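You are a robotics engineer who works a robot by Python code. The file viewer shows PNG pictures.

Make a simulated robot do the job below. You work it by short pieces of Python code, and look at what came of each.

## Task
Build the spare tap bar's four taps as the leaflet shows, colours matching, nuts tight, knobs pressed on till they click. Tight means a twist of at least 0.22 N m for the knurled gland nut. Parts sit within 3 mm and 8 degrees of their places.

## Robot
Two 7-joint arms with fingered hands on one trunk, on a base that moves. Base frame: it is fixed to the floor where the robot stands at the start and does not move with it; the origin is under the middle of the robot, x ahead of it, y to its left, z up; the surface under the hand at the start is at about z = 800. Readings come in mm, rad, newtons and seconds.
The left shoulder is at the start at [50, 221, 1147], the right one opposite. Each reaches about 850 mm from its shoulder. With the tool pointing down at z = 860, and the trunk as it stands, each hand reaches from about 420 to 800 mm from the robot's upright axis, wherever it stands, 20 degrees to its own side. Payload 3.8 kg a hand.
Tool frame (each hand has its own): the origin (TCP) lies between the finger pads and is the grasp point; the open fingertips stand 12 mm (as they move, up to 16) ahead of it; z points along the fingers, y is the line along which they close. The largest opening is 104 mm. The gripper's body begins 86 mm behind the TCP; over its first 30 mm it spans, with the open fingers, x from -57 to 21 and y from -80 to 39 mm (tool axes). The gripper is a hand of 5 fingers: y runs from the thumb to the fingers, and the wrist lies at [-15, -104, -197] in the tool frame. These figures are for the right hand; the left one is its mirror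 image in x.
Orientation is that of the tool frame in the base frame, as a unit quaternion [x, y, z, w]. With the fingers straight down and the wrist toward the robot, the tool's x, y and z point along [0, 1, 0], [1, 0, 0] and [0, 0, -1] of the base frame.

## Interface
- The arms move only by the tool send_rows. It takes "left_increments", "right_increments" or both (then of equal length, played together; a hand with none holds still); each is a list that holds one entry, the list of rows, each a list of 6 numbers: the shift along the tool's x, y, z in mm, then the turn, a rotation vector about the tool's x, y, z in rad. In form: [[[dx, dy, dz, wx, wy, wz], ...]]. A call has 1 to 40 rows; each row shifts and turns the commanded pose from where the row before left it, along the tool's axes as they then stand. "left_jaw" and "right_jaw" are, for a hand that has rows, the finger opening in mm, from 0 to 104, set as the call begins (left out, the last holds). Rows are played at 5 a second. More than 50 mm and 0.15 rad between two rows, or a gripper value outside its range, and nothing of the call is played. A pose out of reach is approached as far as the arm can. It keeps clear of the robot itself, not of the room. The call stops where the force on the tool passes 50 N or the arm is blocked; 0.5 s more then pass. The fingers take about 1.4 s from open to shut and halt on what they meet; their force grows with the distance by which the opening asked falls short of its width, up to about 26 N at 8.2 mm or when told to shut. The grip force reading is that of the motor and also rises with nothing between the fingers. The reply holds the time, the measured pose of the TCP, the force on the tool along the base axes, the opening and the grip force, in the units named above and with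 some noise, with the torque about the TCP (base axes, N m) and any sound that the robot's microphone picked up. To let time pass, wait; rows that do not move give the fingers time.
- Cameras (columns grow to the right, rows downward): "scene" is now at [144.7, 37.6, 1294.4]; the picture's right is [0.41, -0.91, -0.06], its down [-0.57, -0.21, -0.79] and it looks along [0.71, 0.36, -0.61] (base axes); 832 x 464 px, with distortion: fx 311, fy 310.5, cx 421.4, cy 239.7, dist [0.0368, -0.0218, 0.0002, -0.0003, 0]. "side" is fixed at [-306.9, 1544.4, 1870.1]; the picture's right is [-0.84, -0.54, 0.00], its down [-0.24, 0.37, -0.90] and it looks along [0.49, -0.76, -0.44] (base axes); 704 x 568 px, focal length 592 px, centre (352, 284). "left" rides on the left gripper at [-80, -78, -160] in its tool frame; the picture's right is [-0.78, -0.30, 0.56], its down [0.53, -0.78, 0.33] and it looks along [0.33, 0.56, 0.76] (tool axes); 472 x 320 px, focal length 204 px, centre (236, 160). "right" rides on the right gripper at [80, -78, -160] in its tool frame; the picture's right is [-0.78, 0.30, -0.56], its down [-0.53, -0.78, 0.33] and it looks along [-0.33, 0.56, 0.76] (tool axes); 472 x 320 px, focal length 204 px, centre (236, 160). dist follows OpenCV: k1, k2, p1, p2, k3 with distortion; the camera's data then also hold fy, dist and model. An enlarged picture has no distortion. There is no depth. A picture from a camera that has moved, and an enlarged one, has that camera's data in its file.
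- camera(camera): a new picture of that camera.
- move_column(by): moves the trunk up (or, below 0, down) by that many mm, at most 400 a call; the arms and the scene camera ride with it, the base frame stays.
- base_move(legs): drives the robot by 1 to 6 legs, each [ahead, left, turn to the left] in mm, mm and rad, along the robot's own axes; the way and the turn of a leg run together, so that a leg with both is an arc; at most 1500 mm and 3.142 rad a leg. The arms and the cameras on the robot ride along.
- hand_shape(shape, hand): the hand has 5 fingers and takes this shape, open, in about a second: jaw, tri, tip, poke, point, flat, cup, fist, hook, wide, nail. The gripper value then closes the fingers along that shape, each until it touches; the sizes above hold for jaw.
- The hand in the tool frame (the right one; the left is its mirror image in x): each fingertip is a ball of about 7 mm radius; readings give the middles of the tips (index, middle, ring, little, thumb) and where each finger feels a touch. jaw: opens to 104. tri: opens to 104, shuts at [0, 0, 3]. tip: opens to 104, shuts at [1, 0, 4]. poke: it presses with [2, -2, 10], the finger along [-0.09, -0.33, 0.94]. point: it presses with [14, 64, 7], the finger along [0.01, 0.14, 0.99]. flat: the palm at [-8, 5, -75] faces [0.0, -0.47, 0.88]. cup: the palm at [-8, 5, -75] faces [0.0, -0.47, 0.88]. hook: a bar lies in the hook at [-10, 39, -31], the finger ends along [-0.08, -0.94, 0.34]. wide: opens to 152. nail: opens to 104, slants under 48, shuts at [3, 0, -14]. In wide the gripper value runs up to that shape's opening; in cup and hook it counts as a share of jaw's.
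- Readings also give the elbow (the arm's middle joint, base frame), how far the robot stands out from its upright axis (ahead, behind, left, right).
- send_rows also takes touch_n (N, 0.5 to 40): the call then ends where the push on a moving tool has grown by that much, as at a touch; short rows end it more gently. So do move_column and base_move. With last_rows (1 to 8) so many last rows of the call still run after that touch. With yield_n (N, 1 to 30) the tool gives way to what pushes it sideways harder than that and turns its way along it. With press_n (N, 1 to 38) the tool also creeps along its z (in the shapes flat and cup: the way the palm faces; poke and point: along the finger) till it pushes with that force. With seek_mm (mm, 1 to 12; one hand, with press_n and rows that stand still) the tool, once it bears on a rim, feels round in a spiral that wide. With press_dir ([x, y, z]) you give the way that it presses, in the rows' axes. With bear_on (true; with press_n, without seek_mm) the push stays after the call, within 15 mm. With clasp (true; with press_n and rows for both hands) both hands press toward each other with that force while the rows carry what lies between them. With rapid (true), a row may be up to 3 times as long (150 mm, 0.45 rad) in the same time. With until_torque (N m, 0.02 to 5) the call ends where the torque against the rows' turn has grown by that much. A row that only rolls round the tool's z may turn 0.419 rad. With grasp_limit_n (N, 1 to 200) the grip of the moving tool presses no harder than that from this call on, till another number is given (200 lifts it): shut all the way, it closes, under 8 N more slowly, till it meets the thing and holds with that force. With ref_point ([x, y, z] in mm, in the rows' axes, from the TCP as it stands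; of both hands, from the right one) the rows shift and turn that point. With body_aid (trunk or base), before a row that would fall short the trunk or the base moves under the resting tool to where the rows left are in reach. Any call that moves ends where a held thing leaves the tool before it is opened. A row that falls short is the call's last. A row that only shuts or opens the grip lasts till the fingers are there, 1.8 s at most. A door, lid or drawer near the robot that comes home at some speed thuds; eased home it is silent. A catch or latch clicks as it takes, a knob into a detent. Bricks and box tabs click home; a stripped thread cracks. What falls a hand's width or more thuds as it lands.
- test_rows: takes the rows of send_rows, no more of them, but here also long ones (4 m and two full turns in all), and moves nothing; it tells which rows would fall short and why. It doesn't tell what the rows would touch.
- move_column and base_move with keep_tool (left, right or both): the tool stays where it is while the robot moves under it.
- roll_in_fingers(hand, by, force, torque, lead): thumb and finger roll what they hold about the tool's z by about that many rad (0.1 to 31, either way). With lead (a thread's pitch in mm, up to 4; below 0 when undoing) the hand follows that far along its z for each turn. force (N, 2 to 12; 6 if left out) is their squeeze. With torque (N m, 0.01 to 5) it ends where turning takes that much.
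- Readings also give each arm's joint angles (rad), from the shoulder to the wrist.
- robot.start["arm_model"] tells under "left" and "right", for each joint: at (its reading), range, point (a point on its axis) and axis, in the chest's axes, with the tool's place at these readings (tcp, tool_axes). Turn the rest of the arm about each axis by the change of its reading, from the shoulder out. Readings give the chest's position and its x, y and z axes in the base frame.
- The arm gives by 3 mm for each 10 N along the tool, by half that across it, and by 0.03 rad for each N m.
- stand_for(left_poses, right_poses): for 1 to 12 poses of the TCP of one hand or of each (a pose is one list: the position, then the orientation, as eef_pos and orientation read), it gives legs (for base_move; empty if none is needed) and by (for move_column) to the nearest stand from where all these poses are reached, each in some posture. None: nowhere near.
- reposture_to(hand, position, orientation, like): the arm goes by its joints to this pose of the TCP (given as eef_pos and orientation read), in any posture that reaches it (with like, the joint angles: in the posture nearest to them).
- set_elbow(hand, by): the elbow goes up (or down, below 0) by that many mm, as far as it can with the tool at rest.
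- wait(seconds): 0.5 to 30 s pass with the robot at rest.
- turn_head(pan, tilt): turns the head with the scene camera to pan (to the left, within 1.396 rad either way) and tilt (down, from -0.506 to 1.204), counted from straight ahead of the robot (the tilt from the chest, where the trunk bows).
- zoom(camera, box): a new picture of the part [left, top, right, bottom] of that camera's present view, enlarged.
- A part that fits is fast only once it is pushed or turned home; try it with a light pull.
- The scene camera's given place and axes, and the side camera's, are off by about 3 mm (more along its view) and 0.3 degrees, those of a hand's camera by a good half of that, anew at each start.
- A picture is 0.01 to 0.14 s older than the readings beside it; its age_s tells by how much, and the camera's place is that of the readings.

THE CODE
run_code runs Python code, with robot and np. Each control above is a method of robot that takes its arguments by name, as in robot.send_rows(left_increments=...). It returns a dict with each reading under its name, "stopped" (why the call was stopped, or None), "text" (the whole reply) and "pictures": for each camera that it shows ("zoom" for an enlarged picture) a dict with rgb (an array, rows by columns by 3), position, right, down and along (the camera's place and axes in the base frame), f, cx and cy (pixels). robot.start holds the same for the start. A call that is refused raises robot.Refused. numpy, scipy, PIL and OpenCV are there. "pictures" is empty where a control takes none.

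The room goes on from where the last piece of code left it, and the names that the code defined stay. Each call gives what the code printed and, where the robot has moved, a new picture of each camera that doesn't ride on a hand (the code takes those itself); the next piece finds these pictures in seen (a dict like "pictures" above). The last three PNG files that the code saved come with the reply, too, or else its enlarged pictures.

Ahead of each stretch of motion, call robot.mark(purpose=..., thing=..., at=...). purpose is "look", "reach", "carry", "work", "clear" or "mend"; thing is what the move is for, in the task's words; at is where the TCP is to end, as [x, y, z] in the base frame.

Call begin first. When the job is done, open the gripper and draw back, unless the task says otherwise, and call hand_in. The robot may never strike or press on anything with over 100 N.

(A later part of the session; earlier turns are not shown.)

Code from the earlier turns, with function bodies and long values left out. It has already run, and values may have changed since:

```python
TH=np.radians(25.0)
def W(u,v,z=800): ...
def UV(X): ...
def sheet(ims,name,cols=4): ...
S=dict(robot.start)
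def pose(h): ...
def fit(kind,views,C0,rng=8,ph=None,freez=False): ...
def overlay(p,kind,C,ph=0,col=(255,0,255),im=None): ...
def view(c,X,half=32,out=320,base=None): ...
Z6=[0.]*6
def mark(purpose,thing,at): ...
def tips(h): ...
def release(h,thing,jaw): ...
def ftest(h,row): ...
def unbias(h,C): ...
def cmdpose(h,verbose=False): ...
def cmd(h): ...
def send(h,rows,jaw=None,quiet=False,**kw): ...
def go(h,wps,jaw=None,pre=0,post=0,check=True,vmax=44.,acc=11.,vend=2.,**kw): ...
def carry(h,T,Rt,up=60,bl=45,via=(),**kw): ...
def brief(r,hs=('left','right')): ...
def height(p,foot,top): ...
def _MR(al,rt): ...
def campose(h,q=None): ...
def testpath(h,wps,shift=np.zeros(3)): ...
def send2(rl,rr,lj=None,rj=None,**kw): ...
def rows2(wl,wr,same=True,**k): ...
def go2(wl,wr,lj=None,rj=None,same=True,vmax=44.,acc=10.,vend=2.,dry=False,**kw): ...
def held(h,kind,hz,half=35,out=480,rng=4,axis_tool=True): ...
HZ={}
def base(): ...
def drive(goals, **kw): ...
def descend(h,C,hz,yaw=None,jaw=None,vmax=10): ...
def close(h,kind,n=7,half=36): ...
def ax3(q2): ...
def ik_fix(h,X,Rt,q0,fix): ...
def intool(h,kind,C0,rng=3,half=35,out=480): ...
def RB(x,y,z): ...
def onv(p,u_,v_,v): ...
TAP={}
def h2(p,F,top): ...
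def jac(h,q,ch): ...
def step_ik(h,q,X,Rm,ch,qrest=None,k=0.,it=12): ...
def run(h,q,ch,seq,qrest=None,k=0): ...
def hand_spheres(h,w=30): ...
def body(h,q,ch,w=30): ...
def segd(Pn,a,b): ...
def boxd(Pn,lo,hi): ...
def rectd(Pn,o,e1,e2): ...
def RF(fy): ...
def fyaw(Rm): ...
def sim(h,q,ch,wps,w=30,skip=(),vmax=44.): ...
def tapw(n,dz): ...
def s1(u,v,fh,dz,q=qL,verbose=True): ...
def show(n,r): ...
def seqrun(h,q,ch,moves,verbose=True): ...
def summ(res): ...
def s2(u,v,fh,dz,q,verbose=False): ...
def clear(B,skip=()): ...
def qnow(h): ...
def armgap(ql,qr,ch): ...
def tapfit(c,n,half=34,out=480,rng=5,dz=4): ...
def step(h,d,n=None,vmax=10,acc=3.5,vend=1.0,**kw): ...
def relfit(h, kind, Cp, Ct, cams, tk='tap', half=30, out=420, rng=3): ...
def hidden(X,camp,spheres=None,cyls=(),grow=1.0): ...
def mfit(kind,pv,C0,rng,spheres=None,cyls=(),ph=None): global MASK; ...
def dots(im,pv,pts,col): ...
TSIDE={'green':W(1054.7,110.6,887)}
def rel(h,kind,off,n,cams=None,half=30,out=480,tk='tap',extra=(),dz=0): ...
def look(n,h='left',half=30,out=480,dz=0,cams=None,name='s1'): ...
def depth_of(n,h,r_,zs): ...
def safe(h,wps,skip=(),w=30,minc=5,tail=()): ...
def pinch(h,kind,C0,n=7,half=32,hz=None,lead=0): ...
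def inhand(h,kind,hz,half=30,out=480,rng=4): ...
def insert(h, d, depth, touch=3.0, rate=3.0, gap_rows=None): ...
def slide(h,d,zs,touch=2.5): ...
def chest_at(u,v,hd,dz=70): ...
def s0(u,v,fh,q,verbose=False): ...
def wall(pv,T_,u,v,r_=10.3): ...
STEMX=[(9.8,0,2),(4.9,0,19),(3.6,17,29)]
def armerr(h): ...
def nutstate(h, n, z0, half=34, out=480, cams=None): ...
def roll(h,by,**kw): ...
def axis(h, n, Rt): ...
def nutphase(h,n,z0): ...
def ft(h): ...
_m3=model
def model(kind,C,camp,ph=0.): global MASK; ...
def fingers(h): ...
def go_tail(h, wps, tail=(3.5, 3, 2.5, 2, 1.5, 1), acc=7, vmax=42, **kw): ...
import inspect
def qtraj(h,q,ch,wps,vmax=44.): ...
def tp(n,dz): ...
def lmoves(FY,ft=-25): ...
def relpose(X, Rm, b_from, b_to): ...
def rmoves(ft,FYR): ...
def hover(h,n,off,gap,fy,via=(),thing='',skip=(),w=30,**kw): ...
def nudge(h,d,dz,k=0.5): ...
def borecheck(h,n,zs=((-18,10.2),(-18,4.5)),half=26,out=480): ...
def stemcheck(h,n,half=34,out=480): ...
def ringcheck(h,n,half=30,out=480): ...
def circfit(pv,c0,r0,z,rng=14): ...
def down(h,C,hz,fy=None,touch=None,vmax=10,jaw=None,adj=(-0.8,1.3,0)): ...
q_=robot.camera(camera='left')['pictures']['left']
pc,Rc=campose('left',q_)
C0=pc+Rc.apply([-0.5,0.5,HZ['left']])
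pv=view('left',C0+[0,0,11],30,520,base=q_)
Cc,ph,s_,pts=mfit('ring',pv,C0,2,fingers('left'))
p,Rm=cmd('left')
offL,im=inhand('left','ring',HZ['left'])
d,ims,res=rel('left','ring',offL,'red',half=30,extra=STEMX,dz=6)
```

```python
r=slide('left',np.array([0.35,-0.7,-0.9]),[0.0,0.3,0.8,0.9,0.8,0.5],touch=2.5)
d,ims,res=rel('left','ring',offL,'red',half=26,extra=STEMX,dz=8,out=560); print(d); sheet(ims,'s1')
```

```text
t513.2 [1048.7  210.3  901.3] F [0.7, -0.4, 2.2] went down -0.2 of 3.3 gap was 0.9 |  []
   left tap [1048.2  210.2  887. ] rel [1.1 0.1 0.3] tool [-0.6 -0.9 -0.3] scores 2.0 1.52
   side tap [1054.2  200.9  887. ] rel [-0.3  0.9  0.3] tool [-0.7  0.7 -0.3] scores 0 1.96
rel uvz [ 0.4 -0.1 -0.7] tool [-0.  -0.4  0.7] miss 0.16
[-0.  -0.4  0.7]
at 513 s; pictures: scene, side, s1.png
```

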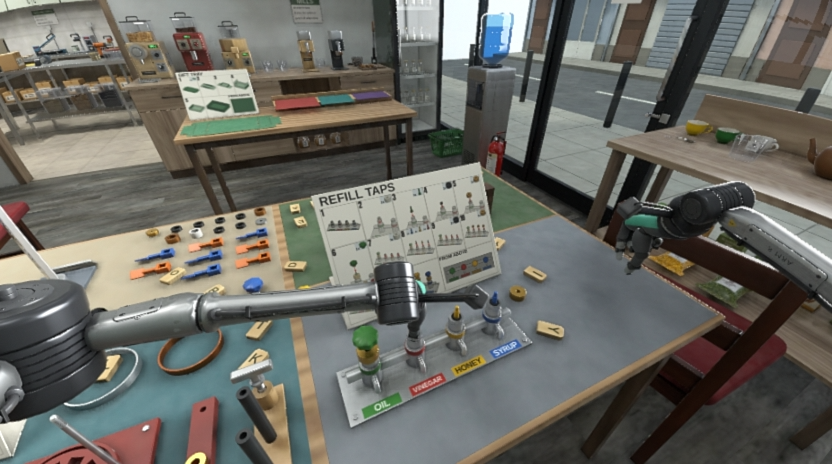

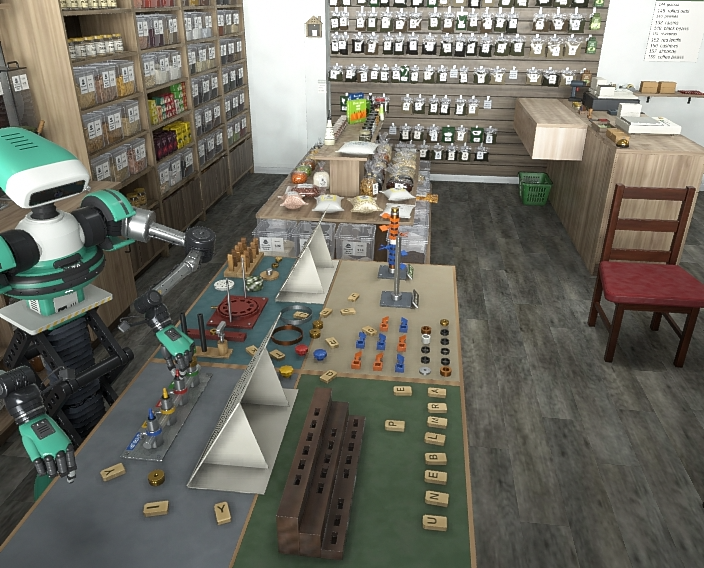

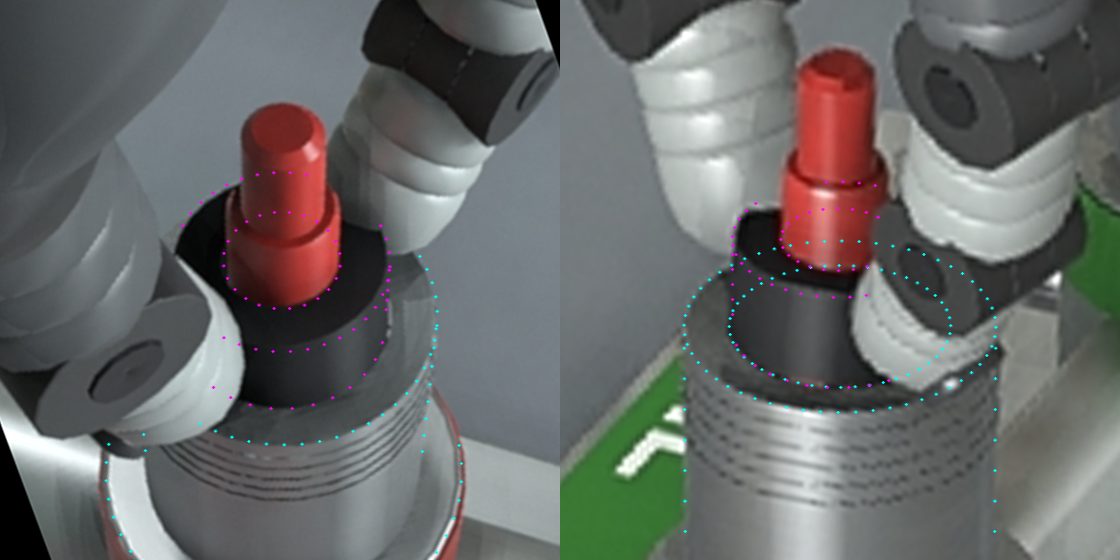

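```python
send('left',[[0,0.5,-0.7,0,0,0],[0,0.35,-0.2,0,0,0],[0,0,0.6,0,0,0],[0,0,0.7,0,0,0]])
d,ims,res=rel('left','ring',offL,'red',half=26,extra=STEMX,dz=8,out=560); print(d); sheet(ims,'s1')
```

```text
t514.3 left [1048.2  208.9  899.2] err  yaw 155.0 tilt 0.3 F [-0.8, -0.7, 2.0] w 15.1 g 6.0 stop None
   left tap [1046.9  208.5  887. ] rel [ 0.8 -0.  -0. ] tool [-0.3 -0.7  0. ] scores 1.89 1.54
   side tap [1054.2  200.9  887. ] rel [-0.5  1.  -0. ] tool [-0.7  0.9  0. ] scores 0 1.89
rel uvz [ 0.2 -0.3 -1. ] tool [ 0.2 -0.3  1. ] miss 0.02
[ 0.2 -0.3  1. ]
at 514 s; pictures: scene, side, s1.png
```

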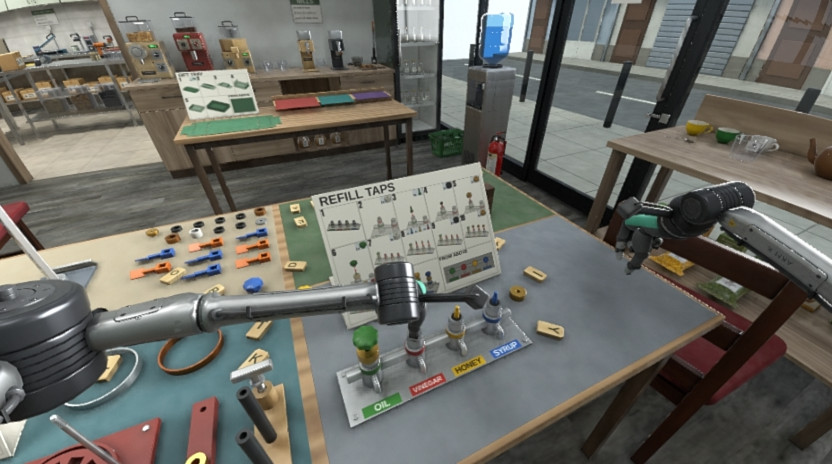

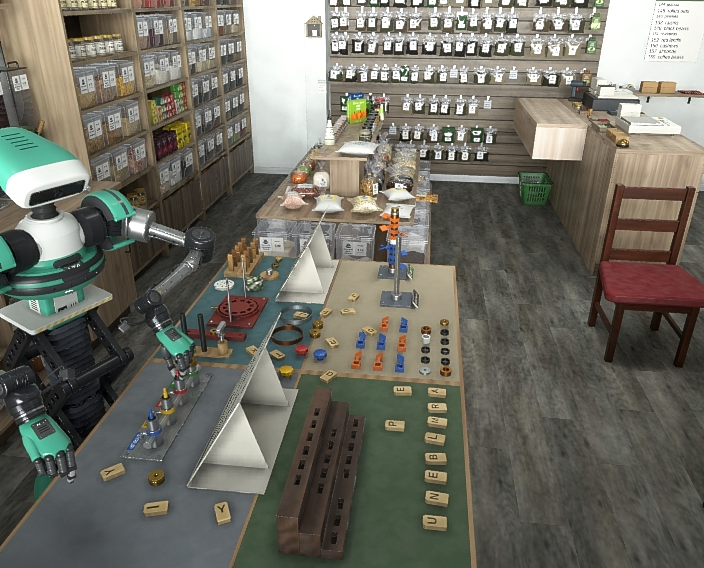

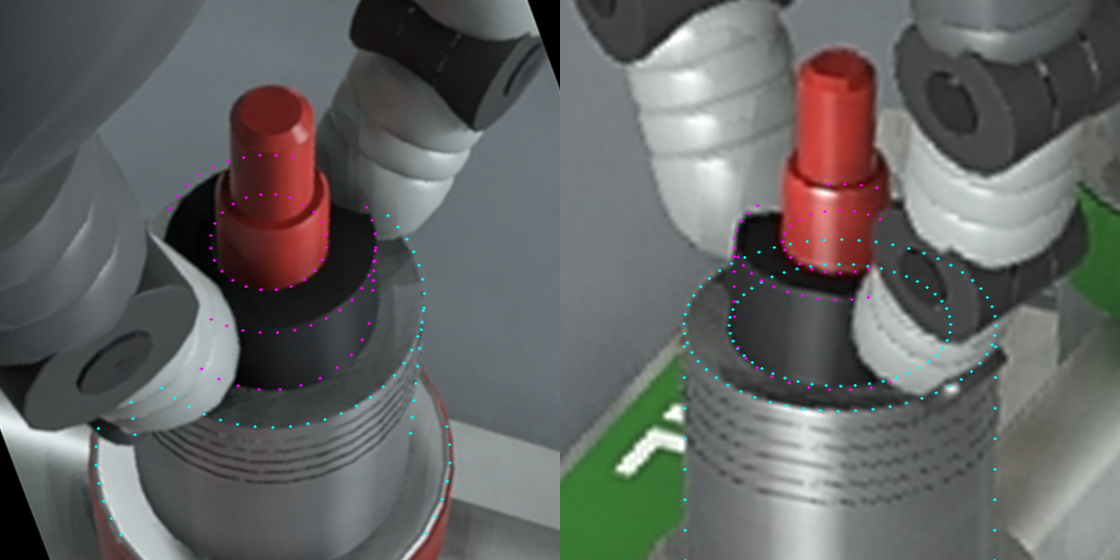

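```python
release('left','black ring',33); sheet(ringcheck('left','red'),'s1')
```

```text
at 516 s; pictures: scene, side, s1.png
```

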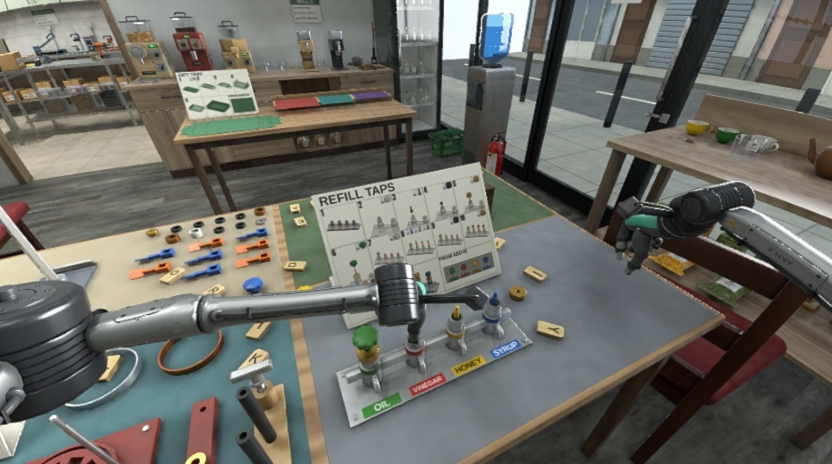

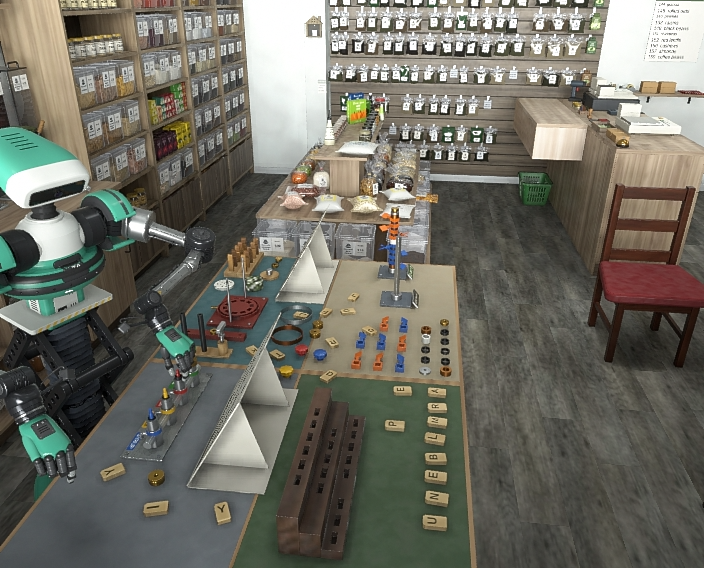

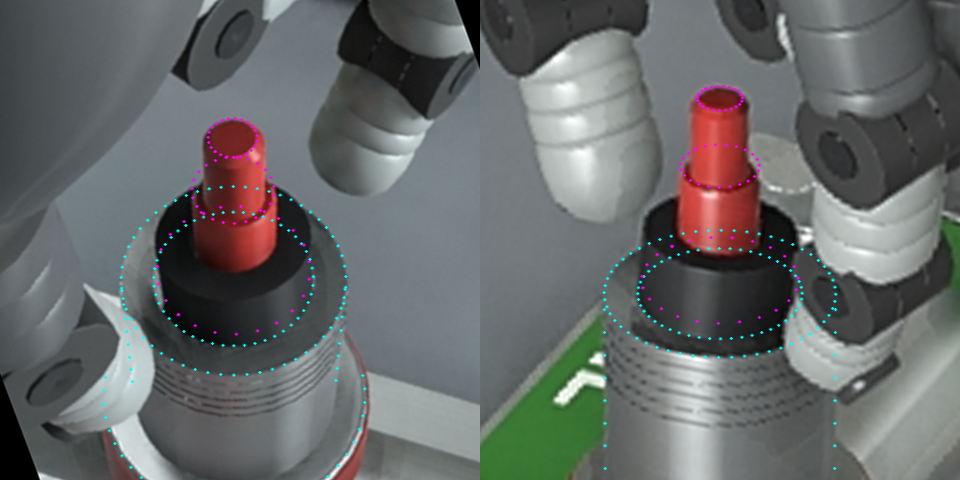

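```python
ims=[]
for c in('left','side'):
    X=(TSIDE['red'] if c=='side' else TAP['red'])+[0,0,5]
    pv=view(c,X,20,700); ims.append(np.clip(255*(pv['rgb']/255.)**0.6,0,255).astype(np.uint8))
sheet(ims,'s1',cols=2)
pc,Rm=campose('left'); off=Rm.inv().apply(TAP['red']-pc)
d,ims,res=rel('left','ring',off,'red',half=26,extra=STEMX,dz=8,out=600); print(d); sheet(ims,'s2'); print(S['left_force'],S['left_fingertips'])
```

```text
left tap [1048.8  209.1  887. ] rel [0.7 0.4 0. ] tool [-0.7 -0.5  0. ] scores 2.04 1.77
   side tap [1054.2  200.9  887. ] rel [-0.4  0.9  0. ] tool [-0.6  0.8  0. ] scores 0 1.85
rel uvz [ 0.1  0.2 -0.8] tool [-0.2 -0.   0.8] miss 0.21
[-0.2 -0.   0.8]
[-0.5, -0.1, 0.3] [[0.6, 24.3, 4.0], [9.2, -3.9, -48.4], [25.4, -5.8, -57.2], [37.1, -7.2, -64.7], [-0.3, -24.3, 3.3]]
at 516 s; pictures: s1.png, s2.png
```

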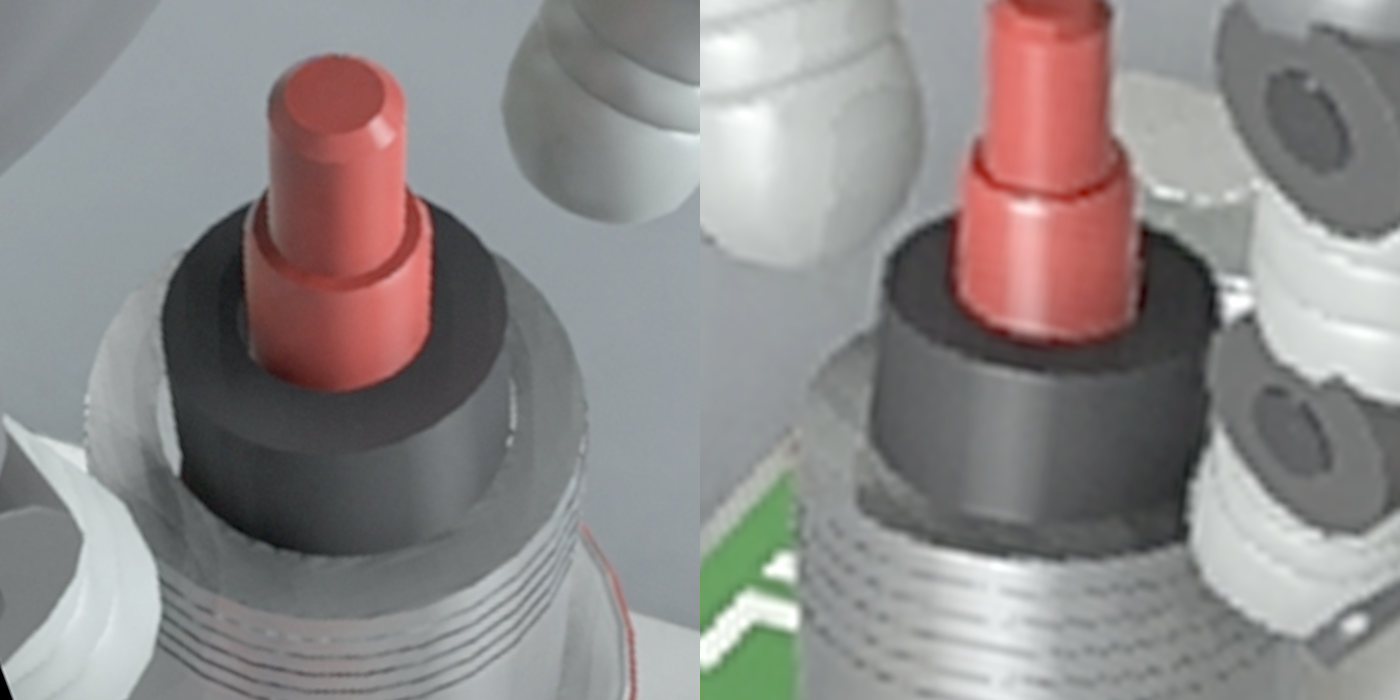

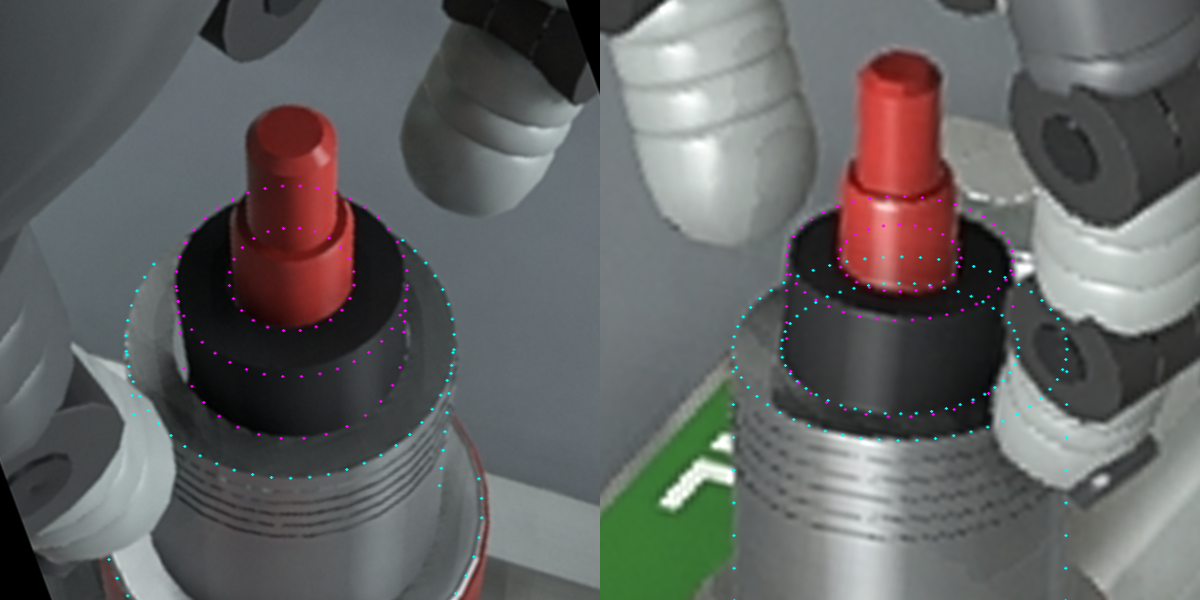

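```python
p=pose('left')[0]; mark('mend','black ring',p+pose('left')[1].apply([1.3,0,0]))
send('left',[Z6],jaw=0,grasp_limit_n=4)
send('left',[[0.8,0.1,-0.3,0,0,0],[0.6,0.1,0,0,0,0]])
pc,Rm=campose('left'); off=Rm.inv().apply(TAP['red']-[0,0,1]-pc)
d,ims,res=rel('left','ring',off,'red',half=22,extra=STEMX,dz=8,out=700); print(d); sheet([np.clip(255*(i/255.)**0.6,0,255).astype(np.uint8) for i in ims],'s2'); print(S['left_force'],S['left_fingertips'],S['left_touch'])
```

```text
t517.4 left [1050.2  209.2  898.7] err  yaw 155.0 tilt 0.3 F [-1.3, 0.2, 2.5] w 13.7 g 3.9 stop None
t518.1 left [1047.5  208.4  898.9] err  yaw 155.0 tilt 0.3 F [0.0, 0.5, 1.1] w 12.9 g 3.8 stop None
   left tap [1049.   208.9  887. ] rel [ 0.2 -0.7 -1. ] tool [ 0.6 -0.5  1. ] scores 1.7 1.56
   side tap [1054.2  200.9  887. ] rel [ 0.8 -2.  -1. ] tool [ 1.4 -1.6  1. ] scores 0 1.79
rel uvz [ 0.4 -0.7 -0.3] tool [ 0.5 -0.7  0.3] miss 0.26
[ 0.5 -0.7  0.3]
[0.0, 0.5, 1.1] [[-0.6, 13.0, 3.6], [8.4, -3.0, -53.5], [25.4, -6.3, -61.6], [35.6, -6.5, -66.9], [0.2, -17.0, 3.3]] [[-1.2, 9.1, 4.7], None, None, None, [-1.6, -11.7, 3.5]]
at 518 s; pictures: scene, side, s2.png
```

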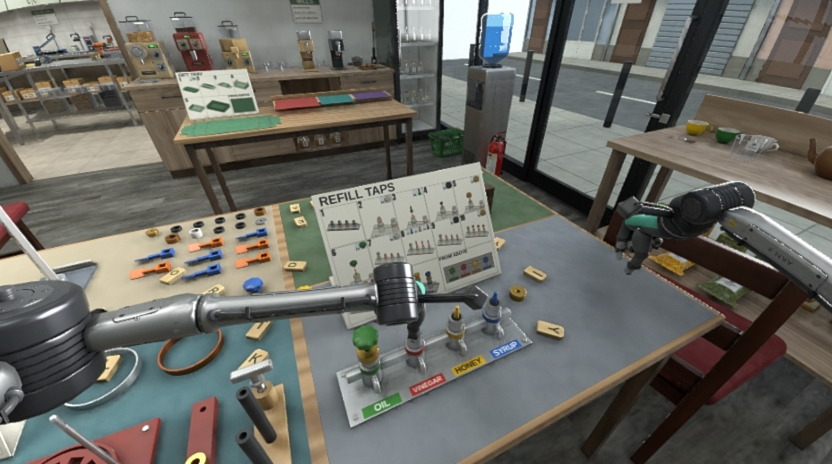

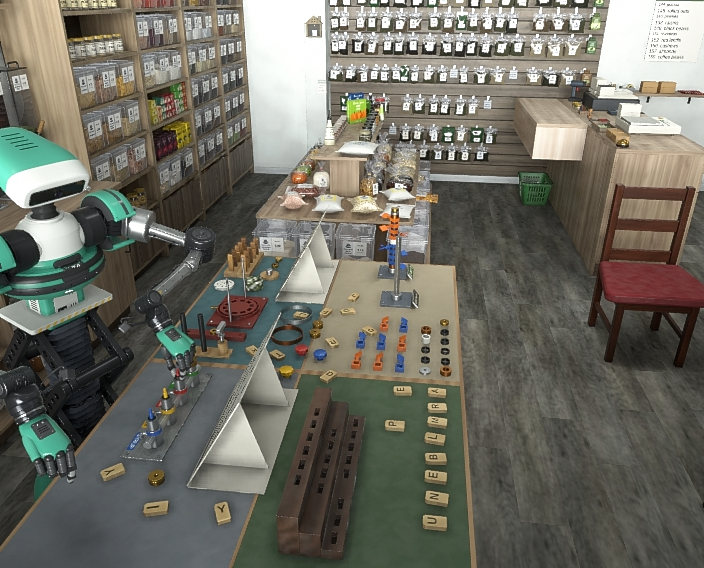

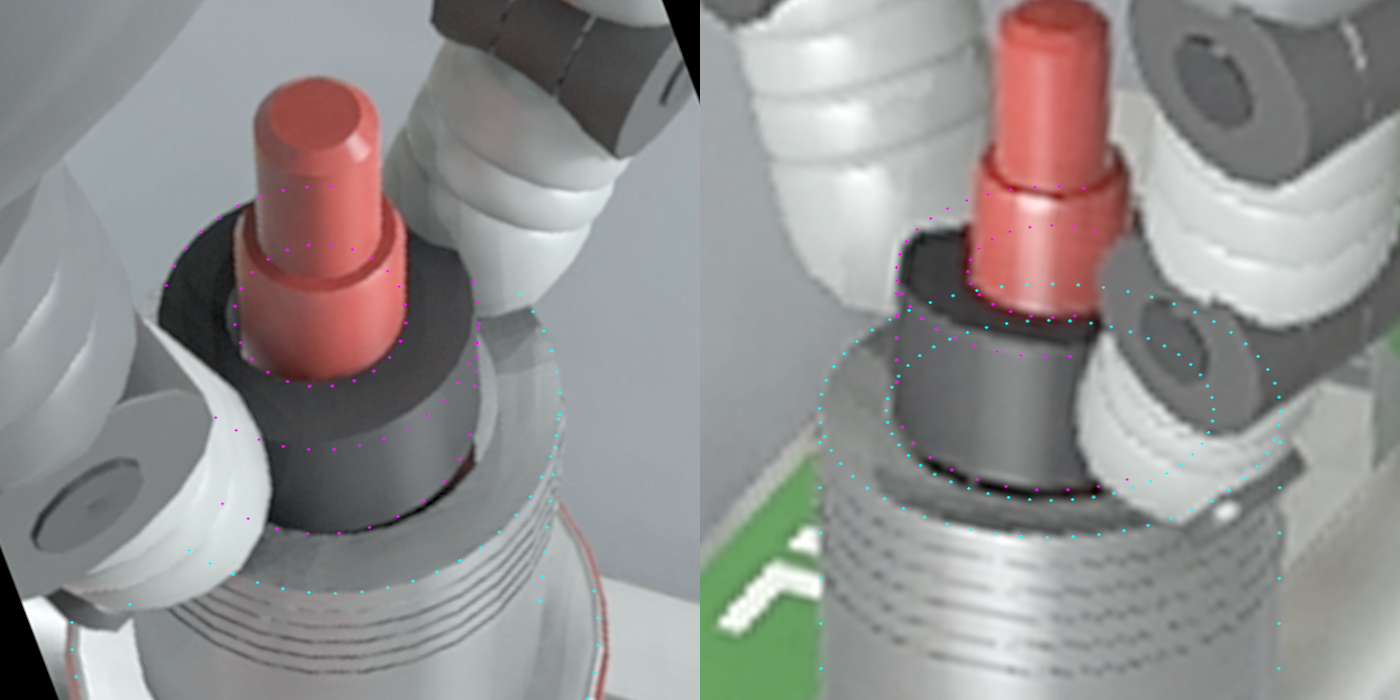

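```python
send('left',[[0,0.45,0,0,0,0],[0,0.35,0.3,0,0,0]])
pc,Rm=campose('left'); off=Rm.inv().apply(TAP['red']-[0,0,1]-pc)
d,ims,res=rel('left','ring',off,'red',half=22,extra=STEMX,dz=8,out=700); print(d); sheet([np.clip(255*(i/255.)**0.6,0,255).astype(np.uint8) for i in ims],'s2'); print(S['left_force'],S['left_fingertips'],S['left_touch'])
```

```text
t518.8 left [1047.7  208.7  898.2] err  yaw 155.0 tilt 0.3 F [0.3, -0.3, 0.5] w 12.9 g 3.9 stop None
   left tap [1048.4  210.1  887. ] rel [-0.7 -1.1 -1. ] tool [1.3 0.2 1. ] scores 1.73 1.34
   side tap [1054.2  200.9  887. ] rel [-0.  -2.6 -1. ] tool [ 2.3 -1.1  1. ] scores 0 1.88
rel uvz [-0.4 -1.1 -0.3] tool [ 1.2 -0.1  0.3] miss 0.36
[ 1.2 -0.1  0.3]
[0.3, -0.3, 0.5] [[-0.6, 13.0, 3.6], [8.5, -3.8, -54.3], [25.4, -6.3, -61.6], [35.6, -6.5, -66.9], [-1.4, -16.8, 2.8]] [[-1.7, 8.5, 5.3], None, None, None, [-1.2, -10.5, 2.8]]
at 519 s; pictures: scene, side, s2.png
```

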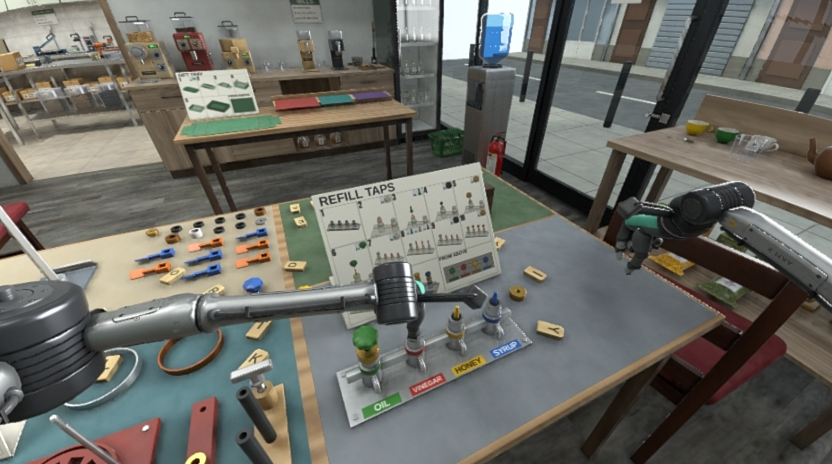

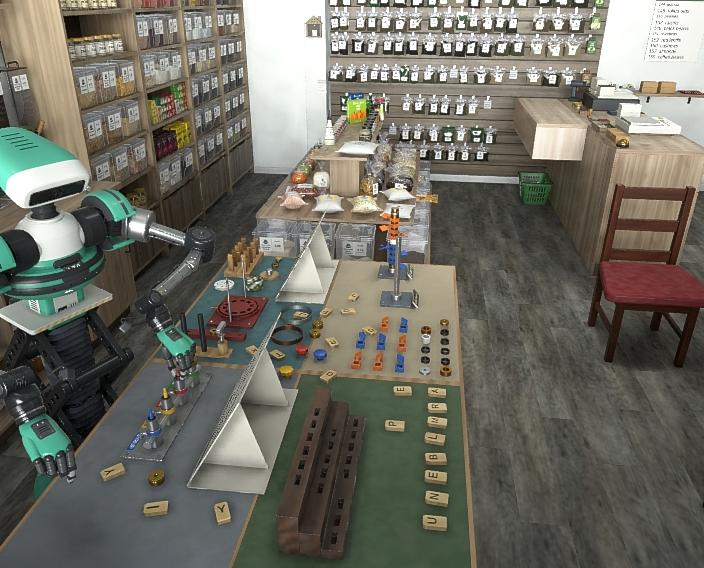

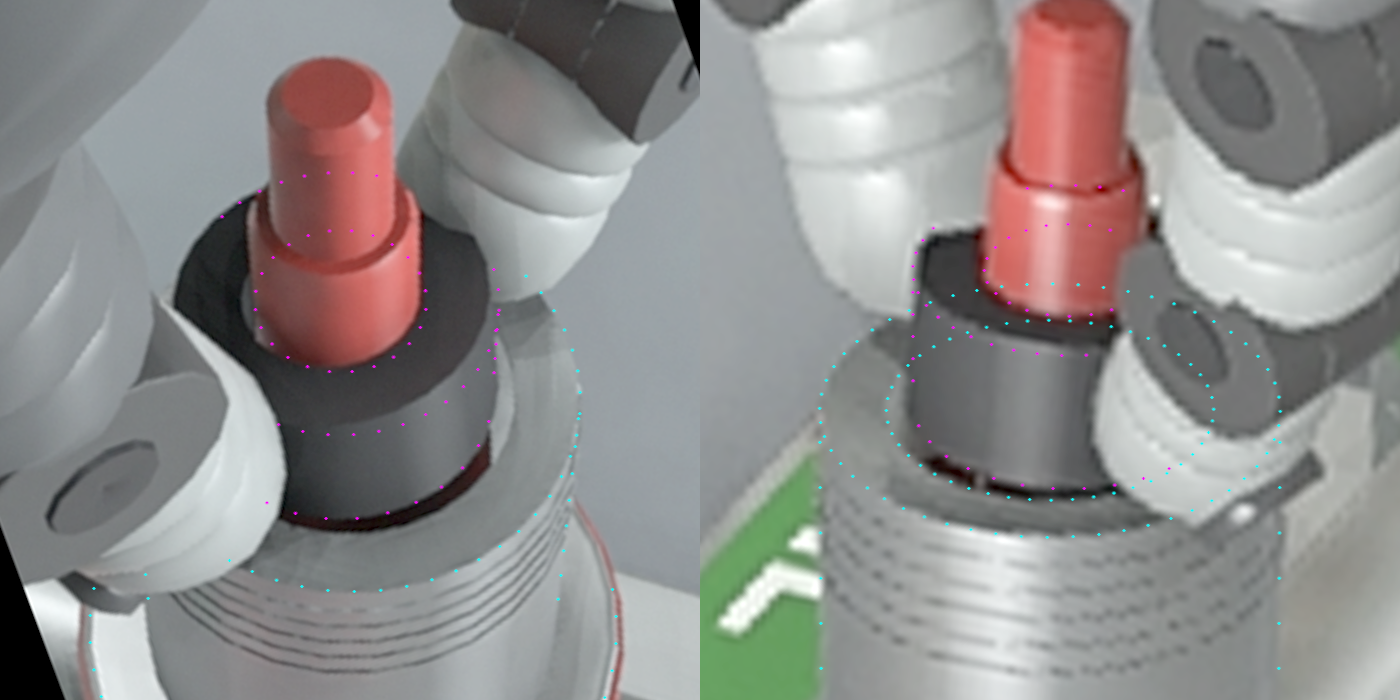

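```python
send('left',[[-0.5,0,0.1,0,0,0],[-0.35,0,0.2,0,0,0]])
pc,Rm=campose('left'); off=Rm.inv().apply(TAP['red']-[0,0,1]-pc)
d,ims,res=rel('left','ring',off,'red',half=22,extra=STEMX,dz=8,out=700); print(d); sheet([np.clip(255*(i/255.)**0.6,0,255).astype(np.uint8) for i in ims],'s2'); print(S['left_force'],S['left_fingertips'],S['left_touch'])
```

```text
t519.3 left [1047.7  208.8  898.2] err  yaw 155.0 tilt 0.3 F [0.5, -0.8, 0.8] w 12.9 g 3.7 stop None
   left tap [1049.7  210.4  887. ] rel [-1.7 -1.4 -1. ] tool [2. 1. 1.] scores 1.57 1.36
   side tap [1054.2  200.9  887. ] rel [-0.1 -2.4 -1. ] tool [ 2.2 -0.9  1. ] scores 0 1.84
rel uvz [-0.9 -1.   0.2] tool [ 1.3  0.4 -0.2] miss 0.15
[ 1.3  0.4 -0.2]
[0.5, -0.8, 0.8] [[-0.6, 13.0, 3.6], [8.5, -3.8, -54.3], [25.4, -6.3, -61.6], [35.6, -6.5, -66.9], [-1.4, -16.8, 2.8]] [[-1.8, 8.4, 5.3], None, None, None, [-0.9, -11.0, 3.1]]
at 519 s; pictures: scene, side, s2.png
```

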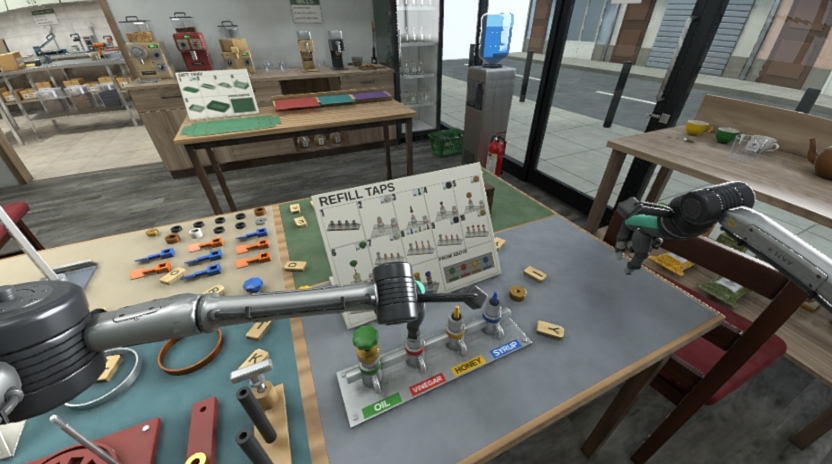

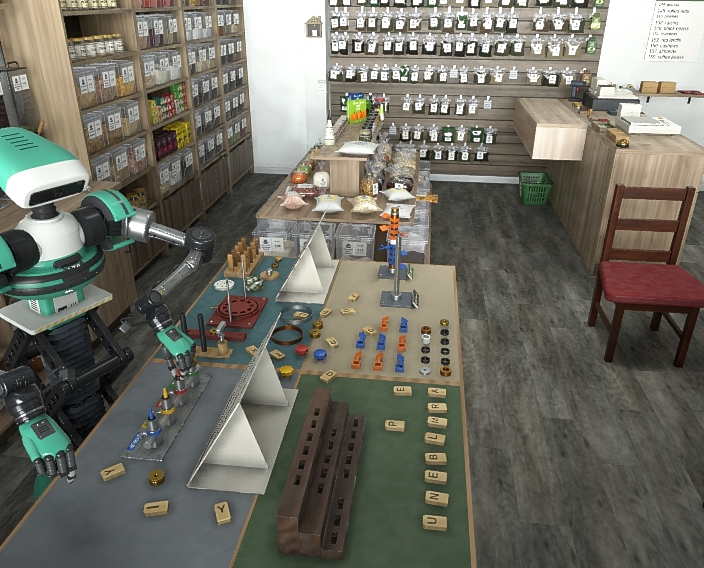

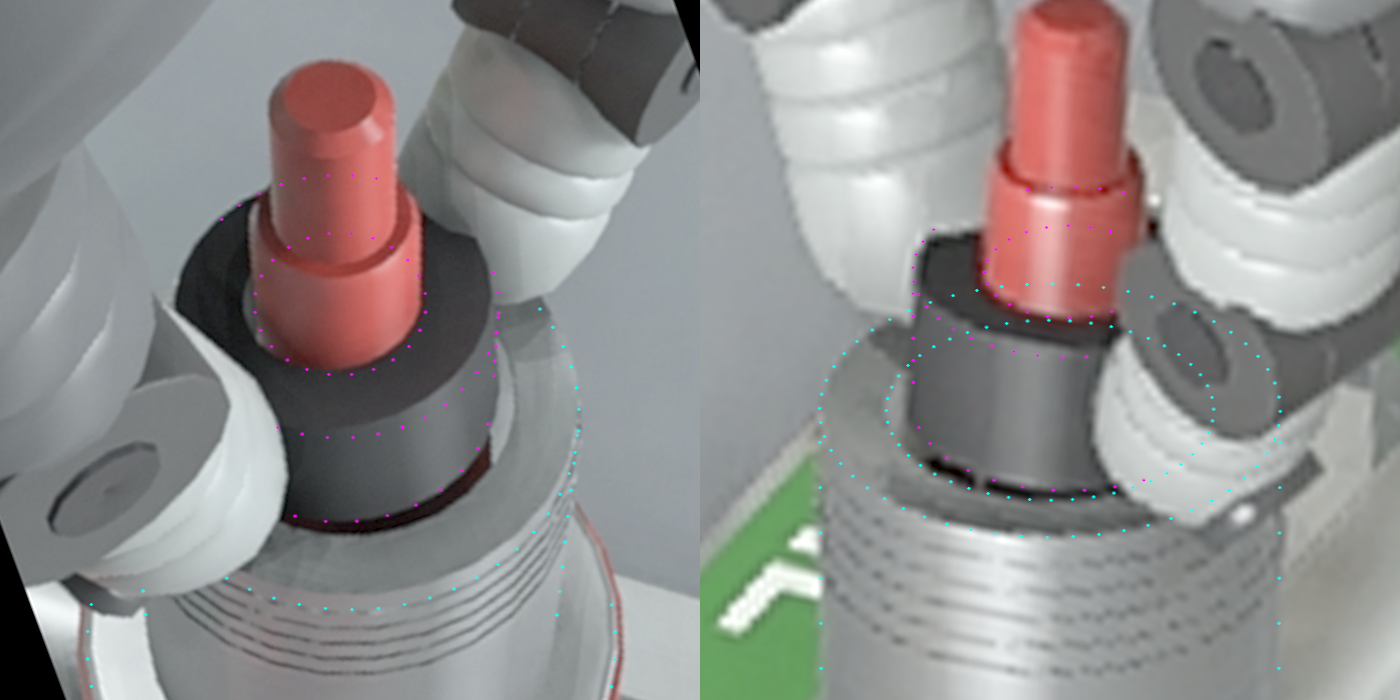

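```python
send('left',[[-0.15,0,0,0,0,0],Z6,Z6])
def ringlook(n):
    pc,Rm=campose('left'); off=Rm.inv().apply(TAP[n]-[0,0,1]-pc)
    d,ims,res=rel('left','ring',off,n,half=22,extra=STEMX,dz=8,out=700); print(d); sheet([np.clip(255*(i/255.)**0.6,0,255).astype(np.uint8) for i in ims],'s2'); print(S['left_force'])
ringlook('red')
```

```text
t520.0 left [1045.9  209.1  898.9] err  yaw 155.0 tilt 0.3 F [0.8, 0.2, -0.1] w 12.9 g 4.1 stop None
   left tap [1048.2  210.1  887. ] rel [-0.7  0.  -1. ] tool [0.3 0.6 1. ] scores 1.8 1.5
   side tap [1054.2  200.9  887. ] rel [ 0.2 -1.7 -1. ] tool [ 1.4 -0.9  1. ] scores 0 1.74
rel uvz [-0.4  0.1 -0.1] tool [0.1 0.3 0.1] miss 0.39
[0.1 0.3 0.1]
[0.8, 0.2, -0.1]
at 520 s; pictures: scene, side, s2.png
```

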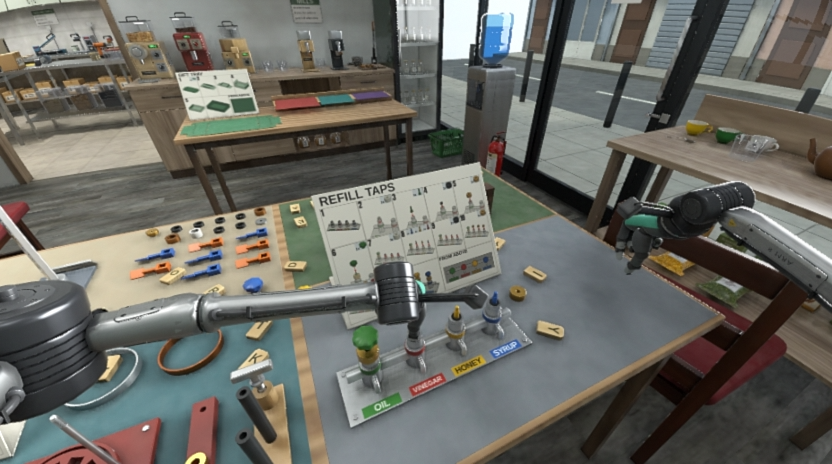

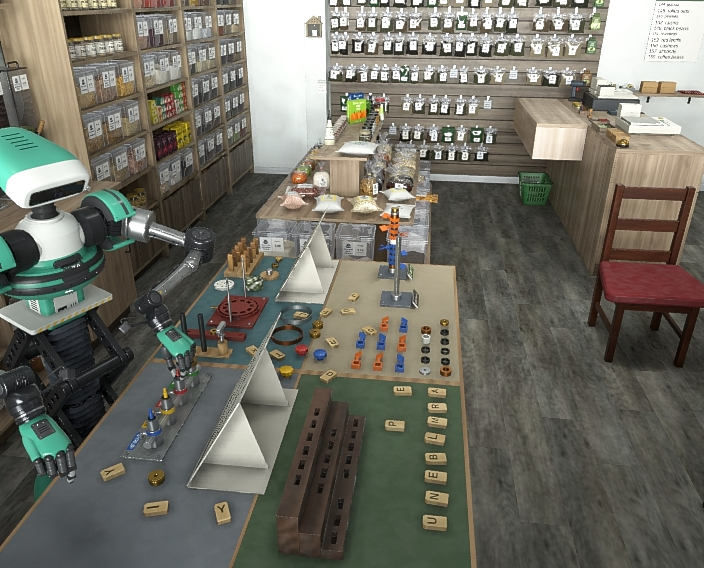

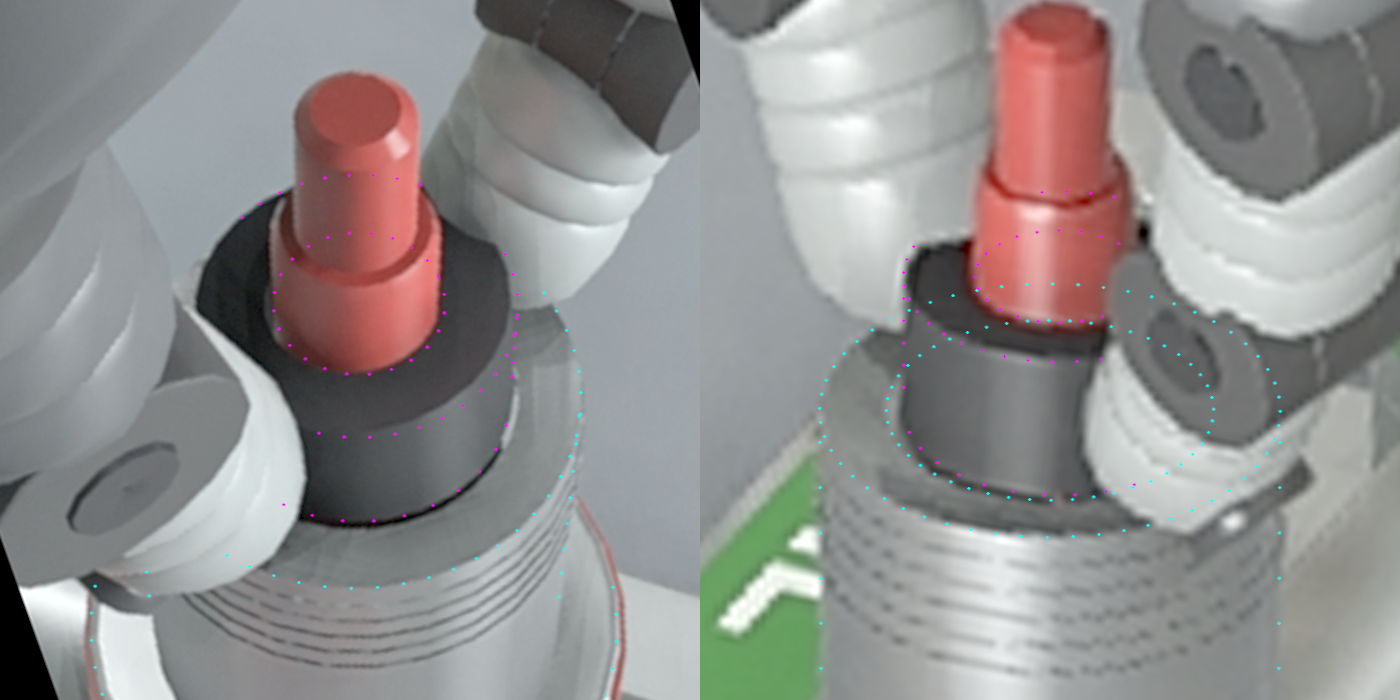

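```python
send('left',[[0,0,0.6,0,0,0],[0,0,0.4,0,0,0]])
release('left','black ring',48); sheet(ringcheck('left','red'),'s1')
```

```text
t520.5 left [1045.8  209.2  898.6] err  yaw 155.0 tilt 0.4 F [0.3, -0.1, 2.9] w 12.9 g 4.0 stop None
at 522 s; pictures: scene, side, s1.png
```

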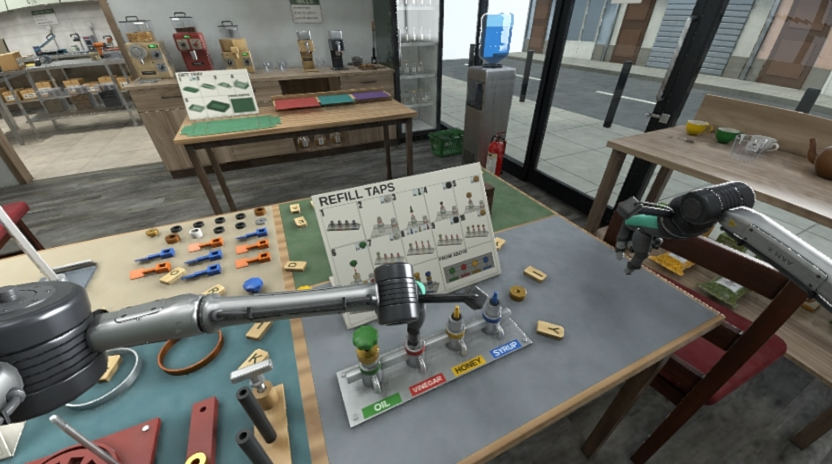

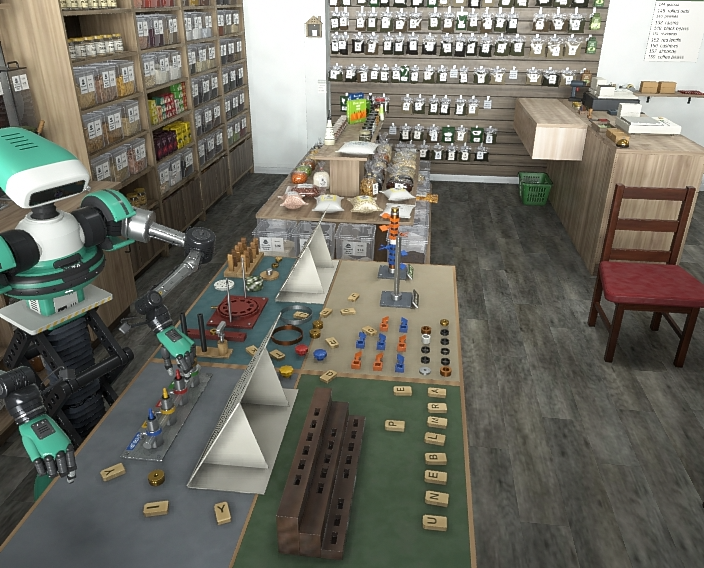

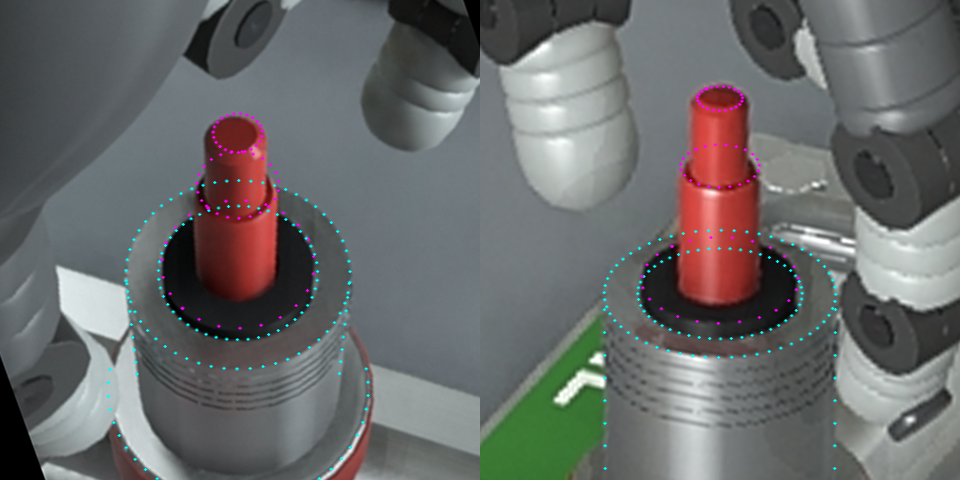

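```python
src=inspect.getsource(_m3); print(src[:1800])
ims=[]
for nm,uv,cams in(('nC',(737,-223),('side',)),('nD',(739,-285),('side',)),('nA',(994,509),('scene','side','right'))):
    for c in cams:
        C0=W(*uv,800)+(W(4,-8,0) if c=='side' else 0); pv=view(c,C0+[0,0,10],36,400); Cn,phn,s_=fit('nut',[pv],C0,7); print(nm,c,UV(Cn),round(np.degrees(phn-TH)%30,1),round(s_,2)); ims.append(overlay(pv,'nut',Cn,phn))
sheet(ims,'s1',cols=3)
```

```text
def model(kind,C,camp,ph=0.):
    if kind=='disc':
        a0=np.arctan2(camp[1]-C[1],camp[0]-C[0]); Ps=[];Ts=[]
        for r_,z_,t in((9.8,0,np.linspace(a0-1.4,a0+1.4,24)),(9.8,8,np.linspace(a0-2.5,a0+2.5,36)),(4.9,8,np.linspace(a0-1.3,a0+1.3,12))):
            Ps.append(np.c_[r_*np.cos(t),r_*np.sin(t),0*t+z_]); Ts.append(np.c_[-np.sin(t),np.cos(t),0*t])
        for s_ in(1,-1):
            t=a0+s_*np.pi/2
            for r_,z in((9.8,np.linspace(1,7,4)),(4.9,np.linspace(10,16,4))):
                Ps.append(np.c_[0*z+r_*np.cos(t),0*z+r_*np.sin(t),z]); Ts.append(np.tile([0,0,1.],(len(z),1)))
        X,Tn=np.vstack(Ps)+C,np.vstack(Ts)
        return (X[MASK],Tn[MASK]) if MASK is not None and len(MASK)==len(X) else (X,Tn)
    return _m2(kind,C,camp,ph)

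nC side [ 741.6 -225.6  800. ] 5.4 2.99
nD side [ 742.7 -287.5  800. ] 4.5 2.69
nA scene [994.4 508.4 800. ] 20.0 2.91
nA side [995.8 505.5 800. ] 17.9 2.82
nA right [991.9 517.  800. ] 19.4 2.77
at 522 s; pictures: s1.png
```

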